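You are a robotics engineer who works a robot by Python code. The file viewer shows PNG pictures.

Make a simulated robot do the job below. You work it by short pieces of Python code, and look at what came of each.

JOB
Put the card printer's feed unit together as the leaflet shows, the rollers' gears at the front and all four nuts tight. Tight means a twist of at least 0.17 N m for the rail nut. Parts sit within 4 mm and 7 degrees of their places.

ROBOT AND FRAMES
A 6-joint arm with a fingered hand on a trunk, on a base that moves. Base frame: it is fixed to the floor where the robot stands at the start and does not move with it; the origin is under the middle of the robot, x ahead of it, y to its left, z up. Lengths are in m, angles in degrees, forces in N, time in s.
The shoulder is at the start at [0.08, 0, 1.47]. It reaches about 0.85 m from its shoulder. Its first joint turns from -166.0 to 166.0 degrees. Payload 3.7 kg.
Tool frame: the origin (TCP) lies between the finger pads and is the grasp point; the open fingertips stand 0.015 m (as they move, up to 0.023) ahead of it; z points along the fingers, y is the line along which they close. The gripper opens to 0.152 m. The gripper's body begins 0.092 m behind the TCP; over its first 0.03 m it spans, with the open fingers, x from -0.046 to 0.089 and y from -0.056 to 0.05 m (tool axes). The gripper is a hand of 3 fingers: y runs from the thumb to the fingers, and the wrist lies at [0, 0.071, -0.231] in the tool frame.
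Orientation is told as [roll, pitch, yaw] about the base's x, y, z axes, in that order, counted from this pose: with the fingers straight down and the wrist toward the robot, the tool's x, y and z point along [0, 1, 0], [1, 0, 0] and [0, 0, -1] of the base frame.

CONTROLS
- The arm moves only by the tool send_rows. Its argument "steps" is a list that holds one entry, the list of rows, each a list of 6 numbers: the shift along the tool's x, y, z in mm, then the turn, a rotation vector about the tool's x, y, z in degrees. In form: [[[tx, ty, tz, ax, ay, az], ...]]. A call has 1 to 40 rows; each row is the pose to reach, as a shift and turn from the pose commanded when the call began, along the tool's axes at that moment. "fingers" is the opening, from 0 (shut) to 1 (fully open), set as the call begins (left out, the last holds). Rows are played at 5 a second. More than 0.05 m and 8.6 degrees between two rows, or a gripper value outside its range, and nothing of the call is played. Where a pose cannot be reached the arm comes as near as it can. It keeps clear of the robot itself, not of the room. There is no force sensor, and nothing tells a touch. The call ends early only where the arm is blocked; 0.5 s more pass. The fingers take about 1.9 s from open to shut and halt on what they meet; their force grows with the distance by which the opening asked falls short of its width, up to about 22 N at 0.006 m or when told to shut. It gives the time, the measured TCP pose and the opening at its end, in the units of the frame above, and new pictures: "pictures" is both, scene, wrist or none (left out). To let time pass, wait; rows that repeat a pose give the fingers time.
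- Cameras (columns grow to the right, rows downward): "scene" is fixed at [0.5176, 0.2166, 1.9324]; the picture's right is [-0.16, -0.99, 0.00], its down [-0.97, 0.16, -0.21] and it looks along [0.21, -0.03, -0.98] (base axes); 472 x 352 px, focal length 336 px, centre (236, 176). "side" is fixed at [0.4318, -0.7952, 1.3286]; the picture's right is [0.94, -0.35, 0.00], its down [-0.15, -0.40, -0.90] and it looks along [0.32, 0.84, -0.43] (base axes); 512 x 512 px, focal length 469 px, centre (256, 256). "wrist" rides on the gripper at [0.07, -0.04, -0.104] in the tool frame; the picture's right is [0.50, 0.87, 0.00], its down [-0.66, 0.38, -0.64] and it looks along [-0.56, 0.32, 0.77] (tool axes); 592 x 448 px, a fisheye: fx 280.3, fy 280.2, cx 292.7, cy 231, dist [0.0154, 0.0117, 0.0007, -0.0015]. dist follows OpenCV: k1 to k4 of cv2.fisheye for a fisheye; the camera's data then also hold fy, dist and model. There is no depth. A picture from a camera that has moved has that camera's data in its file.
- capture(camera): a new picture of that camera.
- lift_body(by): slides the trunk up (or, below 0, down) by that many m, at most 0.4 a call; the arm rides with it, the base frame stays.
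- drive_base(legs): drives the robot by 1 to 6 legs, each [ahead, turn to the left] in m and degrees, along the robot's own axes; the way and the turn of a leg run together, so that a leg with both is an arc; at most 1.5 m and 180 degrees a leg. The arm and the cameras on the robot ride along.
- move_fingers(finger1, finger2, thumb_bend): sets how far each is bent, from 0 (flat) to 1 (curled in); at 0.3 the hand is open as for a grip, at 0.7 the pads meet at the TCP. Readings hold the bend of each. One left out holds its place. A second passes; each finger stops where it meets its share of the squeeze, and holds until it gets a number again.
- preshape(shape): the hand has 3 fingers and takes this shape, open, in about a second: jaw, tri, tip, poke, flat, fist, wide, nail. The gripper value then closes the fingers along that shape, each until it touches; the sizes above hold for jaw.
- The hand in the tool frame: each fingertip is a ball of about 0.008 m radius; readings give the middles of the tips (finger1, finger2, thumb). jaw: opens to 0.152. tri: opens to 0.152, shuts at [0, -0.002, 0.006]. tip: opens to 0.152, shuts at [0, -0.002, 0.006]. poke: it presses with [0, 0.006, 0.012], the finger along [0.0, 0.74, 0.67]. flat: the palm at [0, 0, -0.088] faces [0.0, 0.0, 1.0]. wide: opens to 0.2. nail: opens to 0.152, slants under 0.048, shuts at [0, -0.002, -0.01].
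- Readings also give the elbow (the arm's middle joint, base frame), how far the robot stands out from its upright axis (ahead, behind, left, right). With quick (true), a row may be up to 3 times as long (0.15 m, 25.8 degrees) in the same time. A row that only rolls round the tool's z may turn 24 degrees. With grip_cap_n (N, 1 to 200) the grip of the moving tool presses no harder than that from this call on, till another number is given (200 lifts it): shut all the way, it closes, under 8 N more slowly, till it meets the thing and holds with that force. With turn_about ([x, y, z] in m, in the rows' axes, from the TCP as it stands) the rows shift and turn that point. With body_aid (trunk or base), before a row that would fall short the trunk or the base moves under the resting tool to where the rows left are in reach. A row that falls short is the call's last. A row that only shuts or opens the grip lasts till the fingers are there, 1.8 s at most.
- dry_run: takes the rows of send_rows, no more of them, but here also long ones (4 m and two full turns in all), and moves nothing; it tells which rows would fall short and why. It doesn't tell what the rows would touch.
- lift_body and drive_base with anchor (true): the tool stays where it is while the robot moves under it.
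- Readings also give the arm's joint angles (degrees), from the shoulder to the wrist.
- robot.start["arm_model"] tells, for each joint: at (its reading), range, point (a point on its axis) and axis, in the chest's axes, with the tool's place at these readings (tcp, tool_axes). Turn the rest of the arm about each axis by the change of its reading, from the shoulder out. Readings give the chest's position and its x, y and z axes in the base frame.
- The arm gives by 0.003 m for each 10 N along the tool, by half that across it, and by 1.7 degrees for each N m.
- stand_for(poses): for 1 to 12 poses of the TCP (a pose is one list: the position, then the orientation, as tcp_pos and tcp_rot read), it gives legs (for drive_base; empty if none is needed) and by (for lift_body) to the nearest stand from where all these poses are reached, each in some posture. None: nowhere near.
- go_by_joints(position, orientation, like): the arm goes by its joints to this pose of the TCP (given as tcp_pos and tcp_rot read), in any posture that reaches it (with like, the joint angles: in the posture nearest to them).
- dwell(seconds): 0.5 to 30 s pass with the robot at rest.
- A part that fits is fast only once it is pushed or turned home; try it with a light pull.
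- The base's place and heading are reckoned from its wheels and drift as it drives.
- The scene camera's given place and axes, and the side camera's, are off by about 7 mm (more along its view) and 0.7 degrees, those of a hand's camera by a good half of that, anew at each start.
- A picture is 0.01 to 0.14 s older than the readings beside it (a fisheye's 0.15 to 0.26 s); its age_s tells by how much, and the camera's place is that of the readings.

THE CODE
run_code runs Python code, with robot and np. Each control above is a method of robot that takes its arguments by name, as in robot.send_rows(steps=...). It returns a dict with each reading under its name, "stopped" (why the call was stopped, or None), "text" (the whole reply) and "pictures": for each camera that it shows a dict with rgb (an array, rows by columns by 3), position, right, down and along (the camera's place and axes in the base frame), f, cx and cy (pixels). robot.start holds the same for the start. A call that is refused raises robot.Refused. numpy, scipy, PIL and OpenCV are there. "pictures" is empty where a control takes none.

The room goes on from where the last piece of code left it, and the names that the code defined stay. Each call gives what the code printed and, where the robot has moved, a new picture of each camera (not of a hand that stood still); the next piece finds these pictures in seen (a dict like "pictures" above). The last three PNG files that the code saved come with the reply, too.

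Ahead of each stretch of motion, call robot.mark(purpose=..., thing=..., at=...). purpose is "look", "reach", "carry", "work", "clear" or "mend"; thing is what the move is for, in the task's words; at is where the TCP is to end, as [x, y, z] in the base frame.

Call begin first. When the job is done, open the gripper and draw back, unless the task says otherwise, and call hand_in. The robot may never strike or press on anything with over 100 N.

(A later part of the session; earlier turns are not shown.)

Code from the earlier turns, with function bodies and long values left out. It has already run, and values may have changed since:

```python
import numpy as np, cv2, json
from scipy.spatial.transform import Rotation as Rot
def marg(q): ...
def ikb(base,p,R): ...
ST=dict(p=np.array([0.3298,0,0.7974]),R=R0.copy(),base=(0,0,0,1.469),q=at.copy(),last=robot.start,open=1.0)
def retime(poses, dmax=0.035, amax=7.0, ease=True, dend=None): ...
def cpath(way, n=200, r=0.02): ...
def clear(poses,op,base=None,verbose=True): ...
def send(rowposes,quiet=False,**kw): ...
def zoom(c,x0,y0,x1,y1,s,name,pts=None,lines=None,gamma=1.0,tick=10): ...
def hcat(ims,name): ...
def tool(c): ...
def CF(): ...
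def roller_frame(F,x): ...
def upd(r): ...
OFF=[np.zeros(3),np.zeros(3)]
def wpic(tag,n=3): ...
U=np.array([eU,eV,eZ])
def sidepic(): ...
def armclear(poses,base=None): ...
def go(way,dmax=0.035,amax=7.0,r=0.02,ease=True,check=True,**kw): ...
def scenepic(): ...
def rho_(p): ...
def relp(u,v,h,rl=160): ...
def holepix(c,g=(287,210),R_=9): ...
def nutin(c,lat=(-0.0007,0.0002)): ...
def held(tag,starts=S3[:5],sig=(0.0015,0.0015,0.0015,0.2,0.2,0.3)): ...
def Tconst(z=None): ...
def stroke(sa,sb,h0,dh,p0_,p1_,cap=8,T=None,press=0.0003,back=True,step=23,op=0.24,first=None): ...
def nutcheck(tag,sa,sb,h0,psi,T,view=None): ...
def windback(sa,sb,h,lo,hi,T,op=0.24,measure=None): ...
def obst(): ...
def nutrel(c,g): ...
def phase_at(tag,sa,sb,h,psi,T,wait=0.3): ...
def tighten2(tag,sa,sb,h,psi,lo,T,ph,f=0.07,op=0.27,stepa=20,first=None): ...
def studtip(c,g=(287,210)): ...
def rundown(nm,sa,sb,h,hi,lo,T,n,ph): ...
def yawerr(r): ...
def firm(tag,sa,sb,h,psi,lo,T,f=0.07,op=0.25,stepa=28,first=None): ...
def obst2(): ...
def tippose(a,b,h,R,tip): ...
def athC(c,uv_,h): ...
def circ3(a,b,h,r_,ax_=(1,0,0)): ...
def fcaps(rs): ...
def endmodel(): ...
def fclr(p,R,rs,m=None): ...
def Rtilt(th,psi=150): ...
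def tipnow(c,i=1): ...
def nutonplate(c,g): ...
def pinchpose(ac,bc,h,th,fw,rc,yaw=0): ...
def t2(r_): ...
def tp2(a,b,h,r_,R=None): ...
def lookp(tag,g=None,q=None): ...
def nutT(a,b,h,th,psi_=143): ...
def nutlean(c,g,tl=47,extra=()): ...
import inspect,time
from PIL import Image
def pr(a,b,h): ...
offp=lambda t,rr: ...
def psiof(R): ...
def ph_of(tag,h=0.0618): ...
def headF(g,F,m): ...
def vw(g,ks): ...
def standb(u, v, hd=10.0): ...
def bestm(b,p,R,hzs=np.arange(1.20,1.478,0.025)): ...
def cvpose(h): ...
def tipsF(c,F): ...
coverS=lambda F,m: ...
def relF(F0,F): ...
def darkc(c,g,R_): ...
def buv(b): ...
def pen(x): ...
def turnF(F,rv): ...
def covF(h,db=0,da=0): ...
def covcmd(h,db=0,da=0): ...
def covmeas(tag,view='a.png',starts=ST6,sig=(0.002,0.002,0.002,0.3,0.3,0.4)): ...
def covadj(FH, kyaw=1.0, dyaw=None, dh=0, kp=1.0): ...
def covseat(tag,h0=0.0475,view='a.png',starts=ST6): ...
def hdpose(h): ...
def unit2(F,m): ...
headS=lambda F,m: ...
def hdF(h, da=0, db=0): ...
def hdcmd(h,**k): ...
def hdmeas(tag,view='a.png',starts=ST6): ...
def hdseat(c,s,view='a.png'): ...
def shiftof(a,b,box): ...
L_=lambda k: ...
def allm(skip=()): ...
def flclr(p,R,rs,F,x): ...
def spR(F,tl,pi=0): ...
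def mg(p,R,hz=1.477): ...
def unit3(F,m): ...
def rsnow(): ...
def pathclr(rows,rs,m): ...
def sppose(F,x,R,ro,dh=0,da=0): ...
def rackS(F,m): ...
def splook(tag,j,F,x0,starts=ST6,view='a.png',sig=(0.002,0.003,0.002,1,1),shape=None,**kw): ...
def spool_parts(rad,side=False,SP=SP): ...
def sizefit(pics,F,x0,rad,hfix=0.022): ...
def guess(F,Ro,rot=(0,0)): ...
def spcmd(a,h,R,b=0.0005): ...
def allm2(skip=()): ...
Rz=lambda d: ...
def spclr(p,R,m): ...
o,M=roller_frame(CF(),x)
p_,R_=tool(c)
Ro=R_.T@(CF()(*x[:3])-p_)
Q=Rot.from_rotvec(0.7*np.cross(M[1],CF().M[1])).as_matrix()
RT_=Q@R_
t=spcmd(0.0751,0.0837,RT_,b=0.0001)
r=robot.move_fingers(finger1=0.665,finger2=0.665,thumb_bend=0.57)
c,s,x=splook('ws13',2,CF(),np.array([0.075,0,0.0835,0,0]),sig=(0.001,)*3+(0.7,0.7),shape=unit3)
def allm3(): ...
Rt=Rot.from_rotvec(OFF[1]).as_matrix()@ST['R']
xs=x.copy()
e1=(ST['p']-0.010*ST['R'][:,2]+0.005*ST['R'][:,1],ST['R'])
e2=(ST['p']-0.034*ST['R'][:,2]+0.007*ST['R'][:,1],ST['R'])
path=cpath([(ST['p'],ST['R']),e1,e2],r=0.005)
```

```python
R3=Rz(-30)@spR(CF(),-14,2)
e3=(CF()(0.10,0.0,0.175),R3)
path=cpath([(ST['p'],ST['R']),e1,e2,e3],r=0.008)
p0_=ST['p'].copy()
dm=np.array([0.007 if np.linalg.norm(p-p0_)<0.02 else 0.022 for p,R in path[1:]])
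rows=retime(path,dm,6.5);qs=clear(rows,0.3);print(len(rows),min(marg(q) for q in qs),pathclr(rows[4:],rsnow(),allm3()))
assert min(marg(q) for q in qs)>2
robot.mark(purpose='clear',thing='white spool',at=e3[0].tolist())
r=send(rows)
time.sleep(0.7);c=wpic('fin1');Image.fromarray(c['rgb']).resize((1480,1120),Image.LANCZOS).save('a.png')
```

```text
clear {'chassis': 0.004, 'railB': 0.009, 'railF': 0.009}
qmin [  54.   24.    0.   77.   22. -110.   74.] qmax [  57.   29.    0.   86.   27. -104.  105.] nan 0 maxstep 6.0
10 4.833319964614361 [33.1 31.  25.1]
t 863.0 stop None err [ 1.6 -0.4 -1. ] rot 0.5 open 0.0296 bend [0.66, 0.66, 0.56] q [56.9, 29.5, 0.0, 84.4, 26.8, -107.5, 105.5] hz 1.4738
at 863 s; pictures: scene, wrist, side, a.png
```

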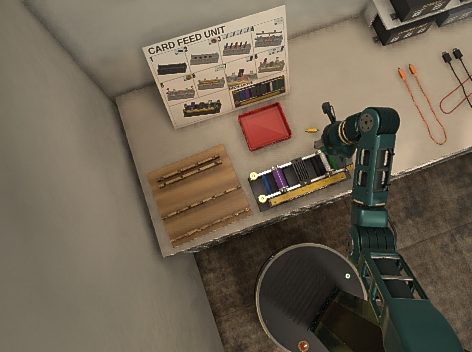

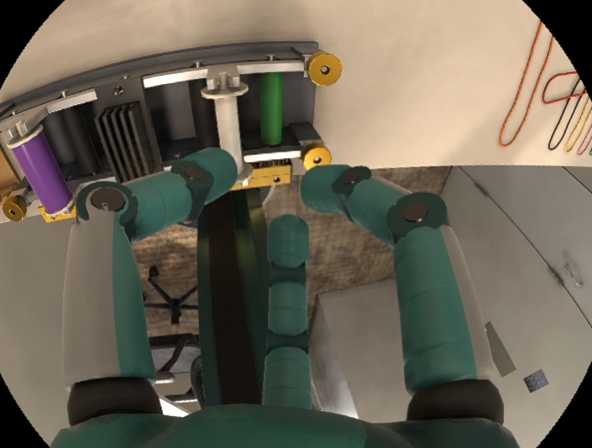

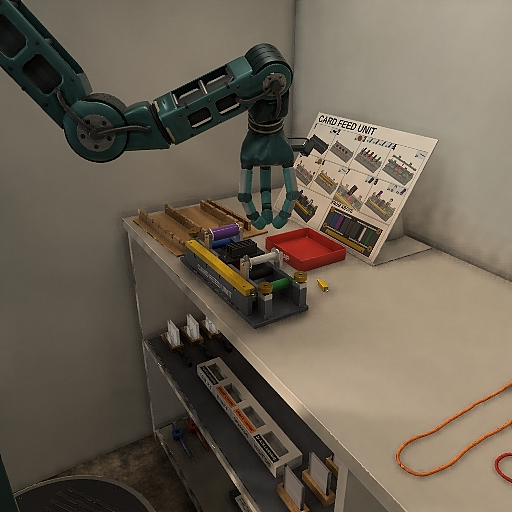

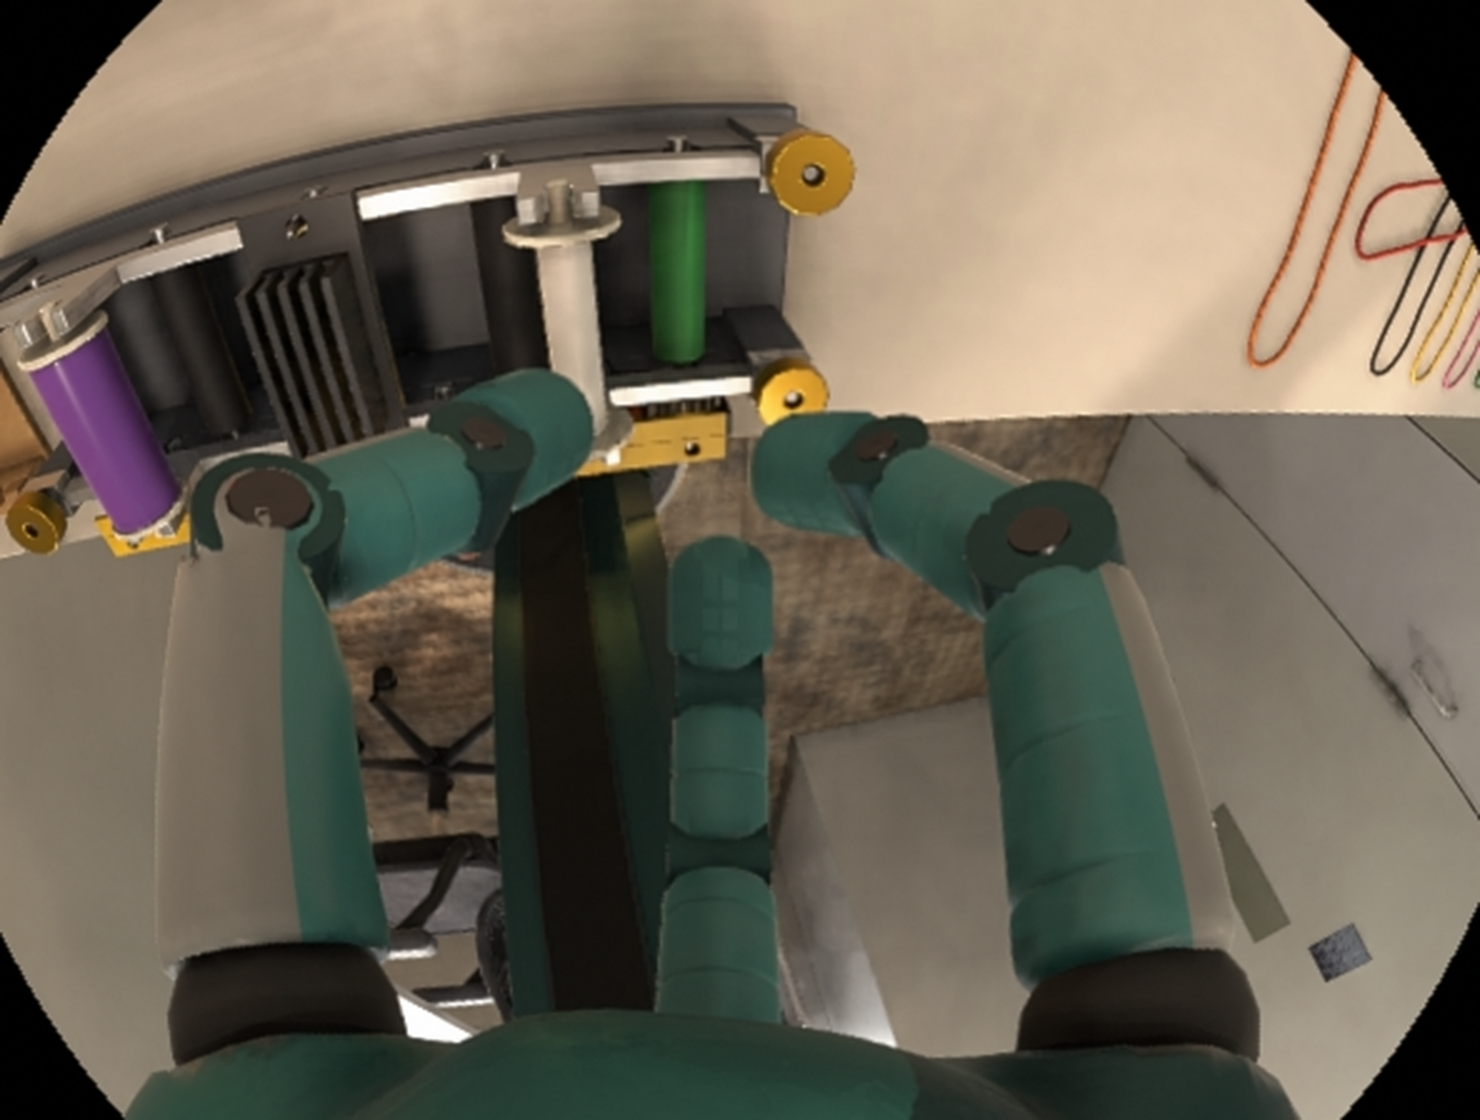

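```python
e4=(CF()(0.27,-0.02,0.21),Rz(-35)@spR(CF(),-12,2))
path=cpath([(ST['p'],ST['R']),e4]);rows=retime(path,0.025,6);qs=clear(rows,1.0);print(len(rows),min(marg(q) for q in qs),armclear(rows))
assert min(marg(q) for q in qs)>2
robot.mark(purpose='clear',thing='feed unit',at=e4[0].tolist())
r=send(rows,fingers=1.0)
time.sleep(1.0)
sc=scenepic();s=sidepic()
hcat([zoom(sc,235,130,365,220,8,None,gamma=0.75)],'a.png')
hcat([zoom(s,175,205,325,335,7,None,gamma=0.7)],'b.png')
hcat([zoom(sc,135,0,300,135,7,None,gamma=0.85),zoom(s,265,105,445,270,6,None,gamma=0.85)],'c.png')
```

```text
clear {'railB': 0.05}
qmin [  59.   29.    0.   64.   27. -110.   91.] qmax [  76.   44.    0.   85.   30. -108.  105.] nan 0 maxstep 4.0
9 5.286861380518886 0.25177856046025693
t 865.3 stop None err [ 3.  -1.1 -2.2] rot 0.31 open 0.1502 bend [0.3, 0.3, 0.31] q [76.0, 45.0, 0.0, 62.2, 29.5, -107.2, 90.7] hz 1.4746
at 865 s; pictures: scene, wrist, side, a.png, b.png
```

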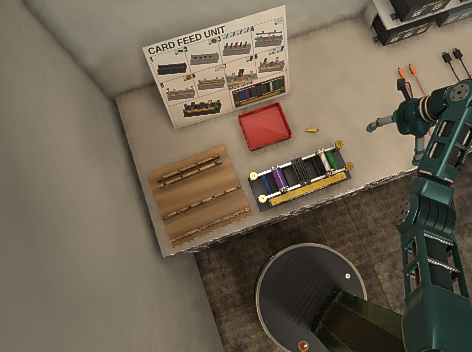

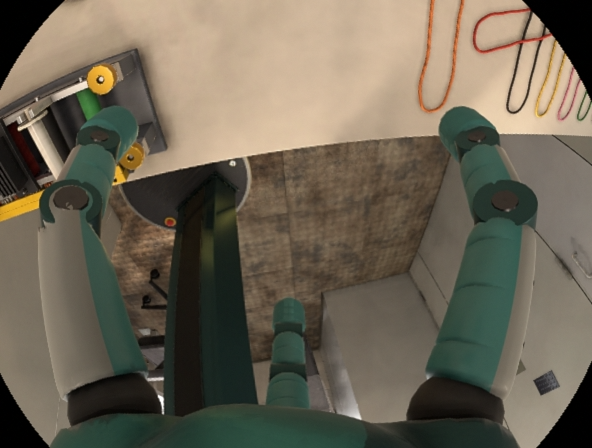

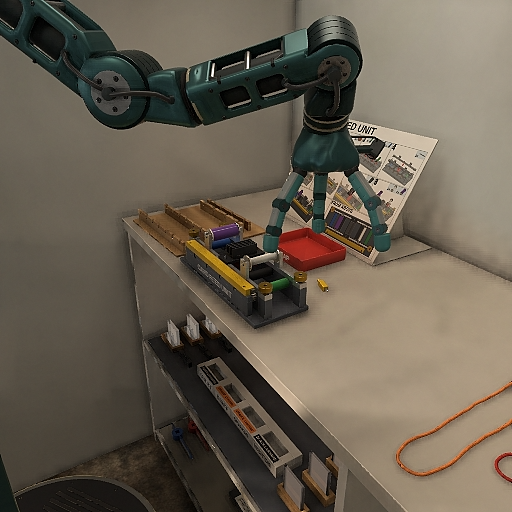

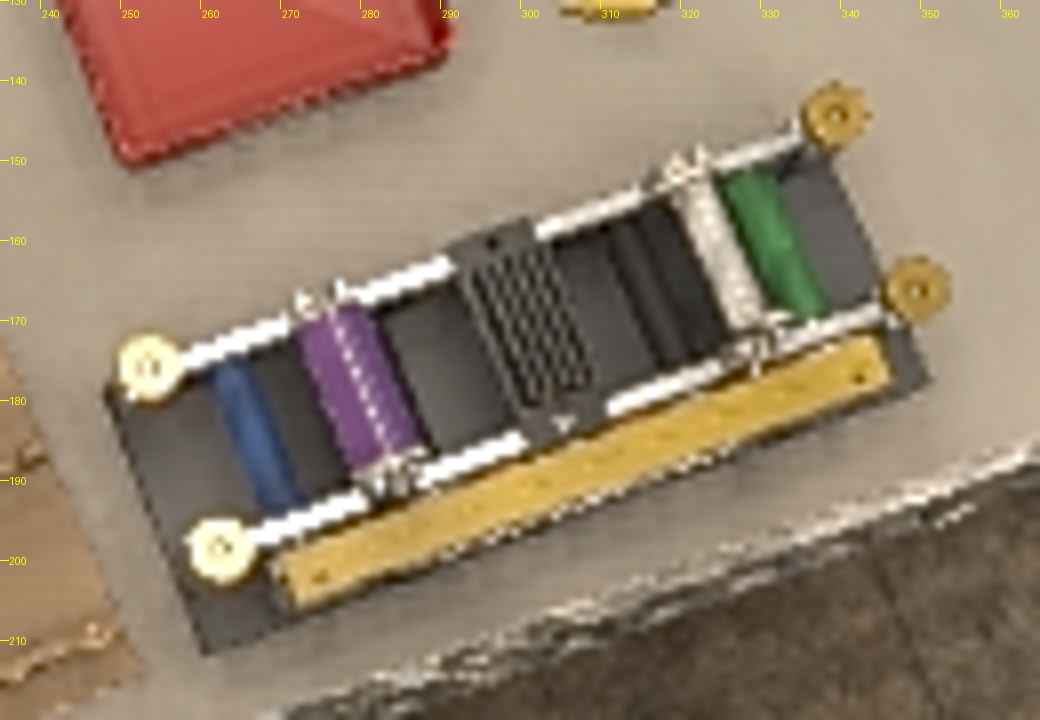

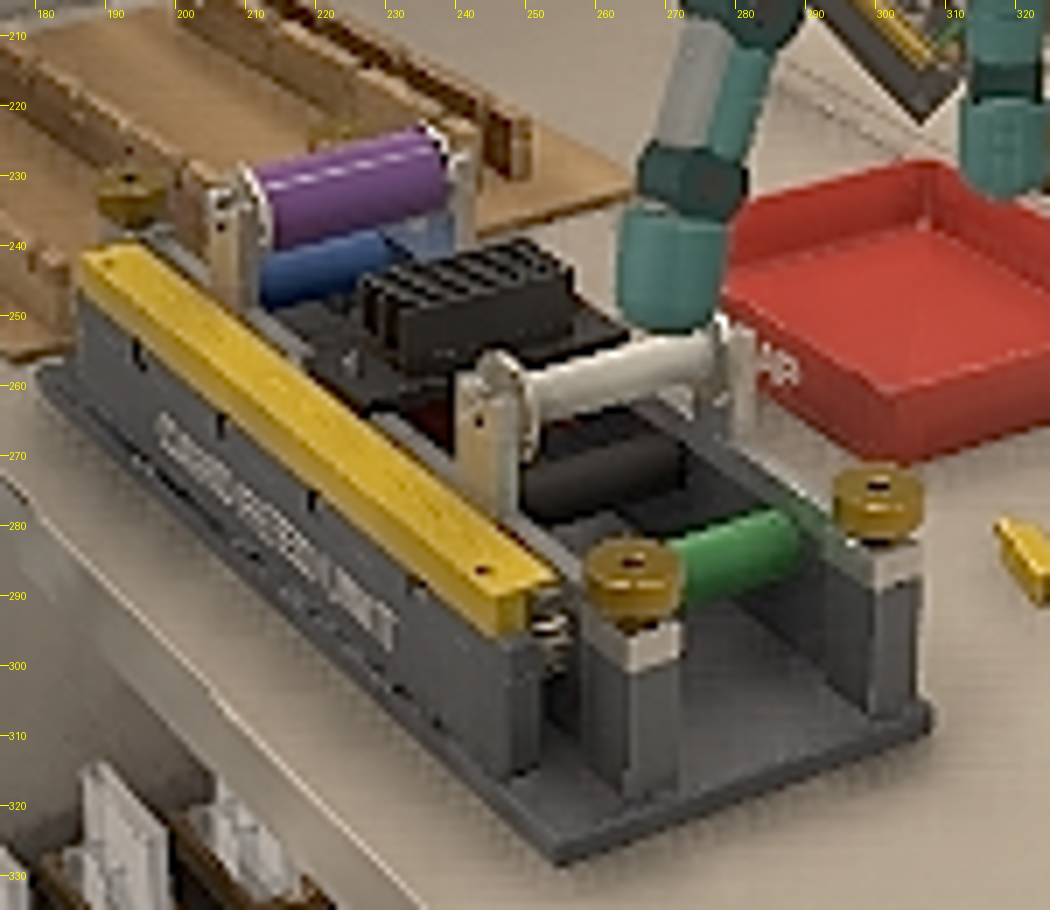

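```python
import glob,os
print(sorted(glob.glob('*.png'))[:80])
s0=robot.start['pictures']
print(s0.keys())
A=np.hstack([s0['scene']['rgb'],sc['rgb']]);Image.fromarray(A).resize((A.shape[1]*2,A.shape[0]*2),Image.LANCZOS).save('a.png')
hcat([zoom(sc,170,60,295,130,12,None,gamma=0.8)],'b.png')
```

```text
['a.png', 'b.png', 'c.png']
dict_keys(['scene', 'wrist', 'side'])
at 865 s; pictures: a.png, b.png
```

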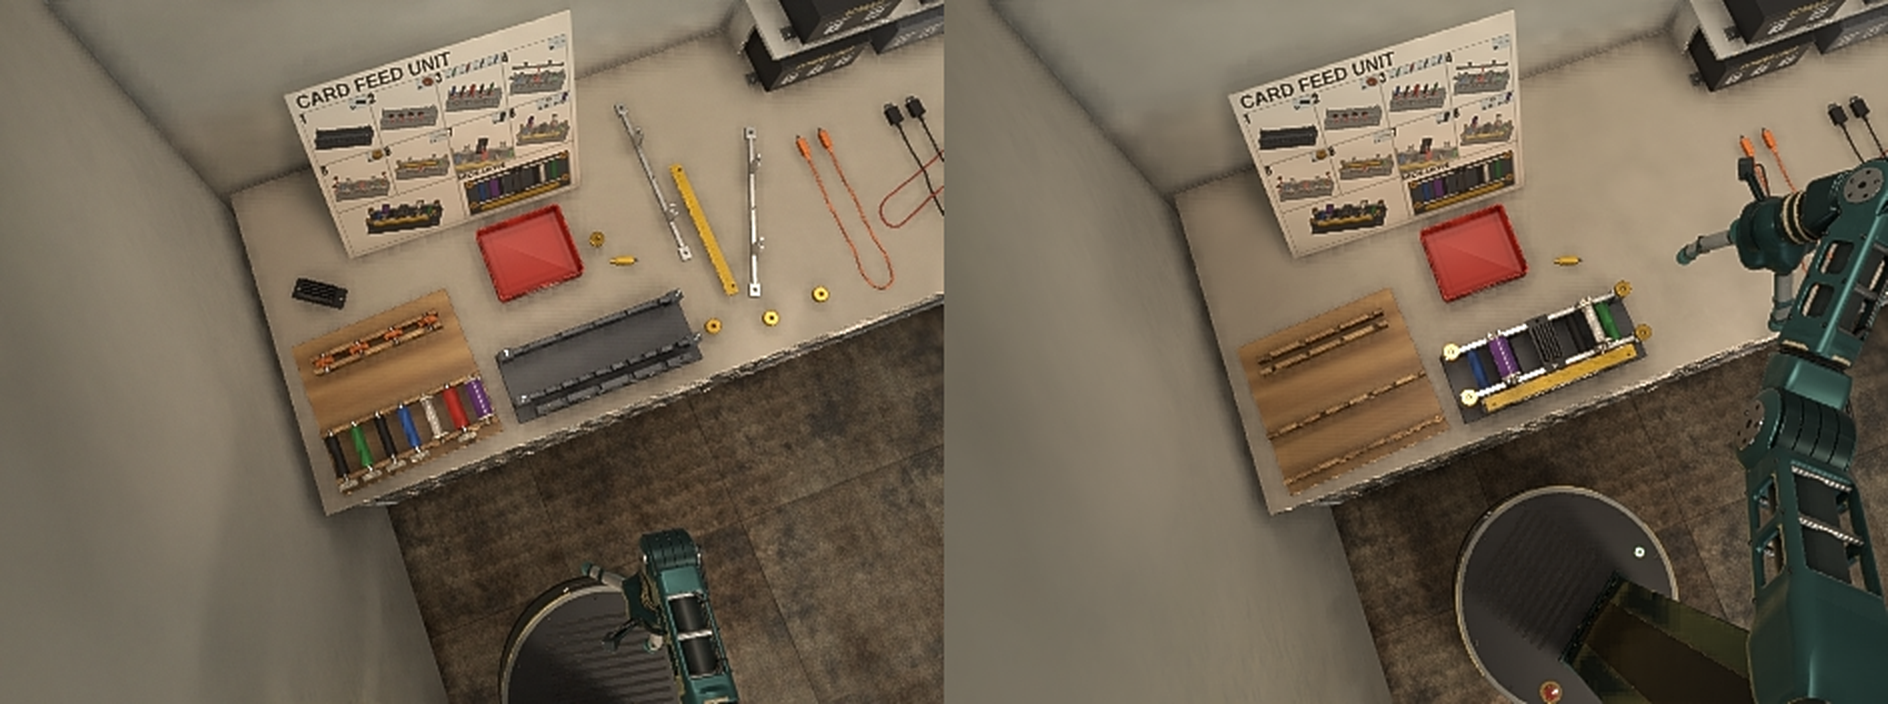

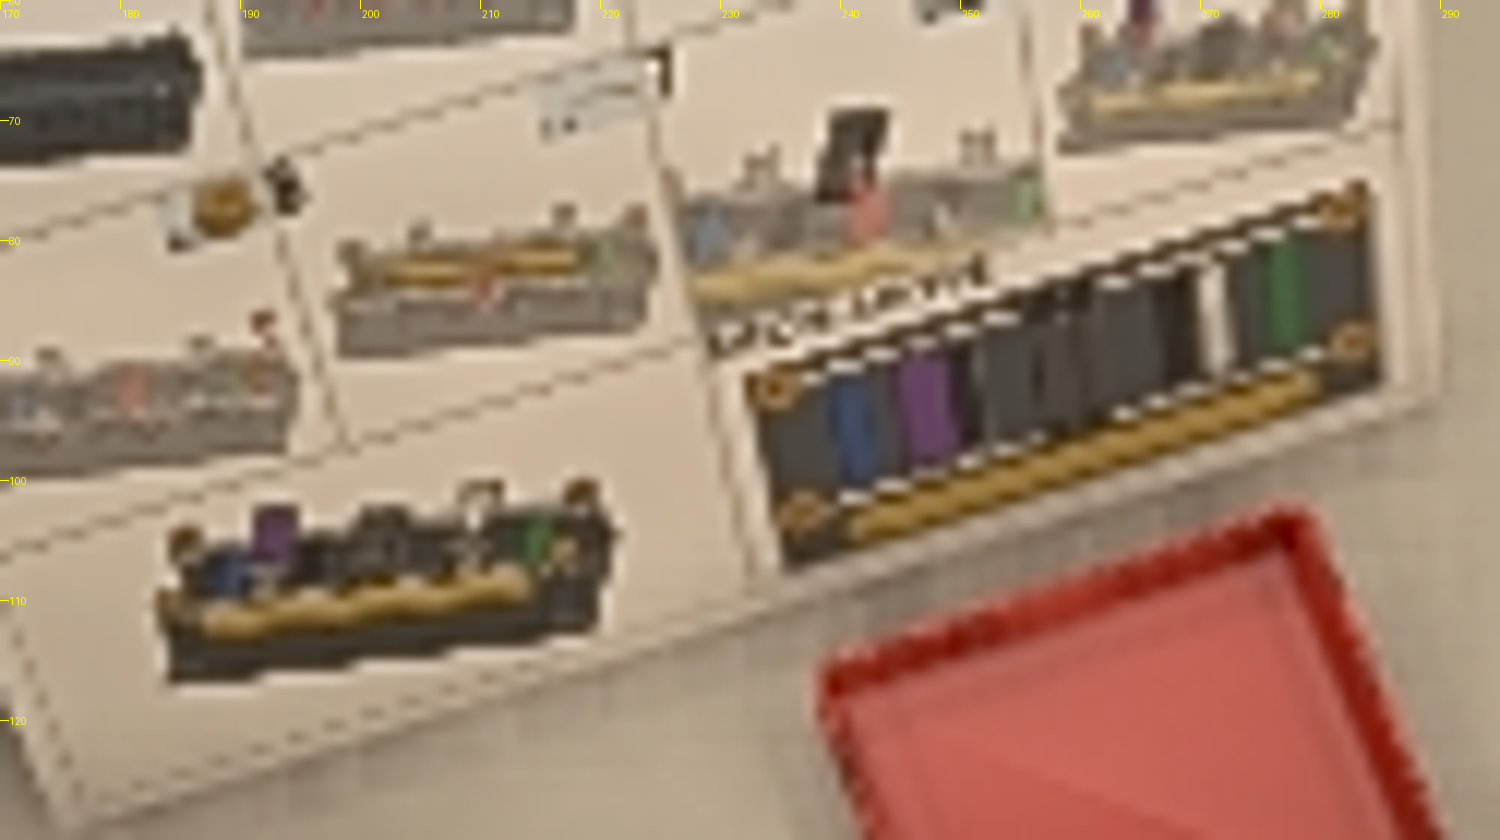

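Request:
hand_in()

```text
Handed in.
```

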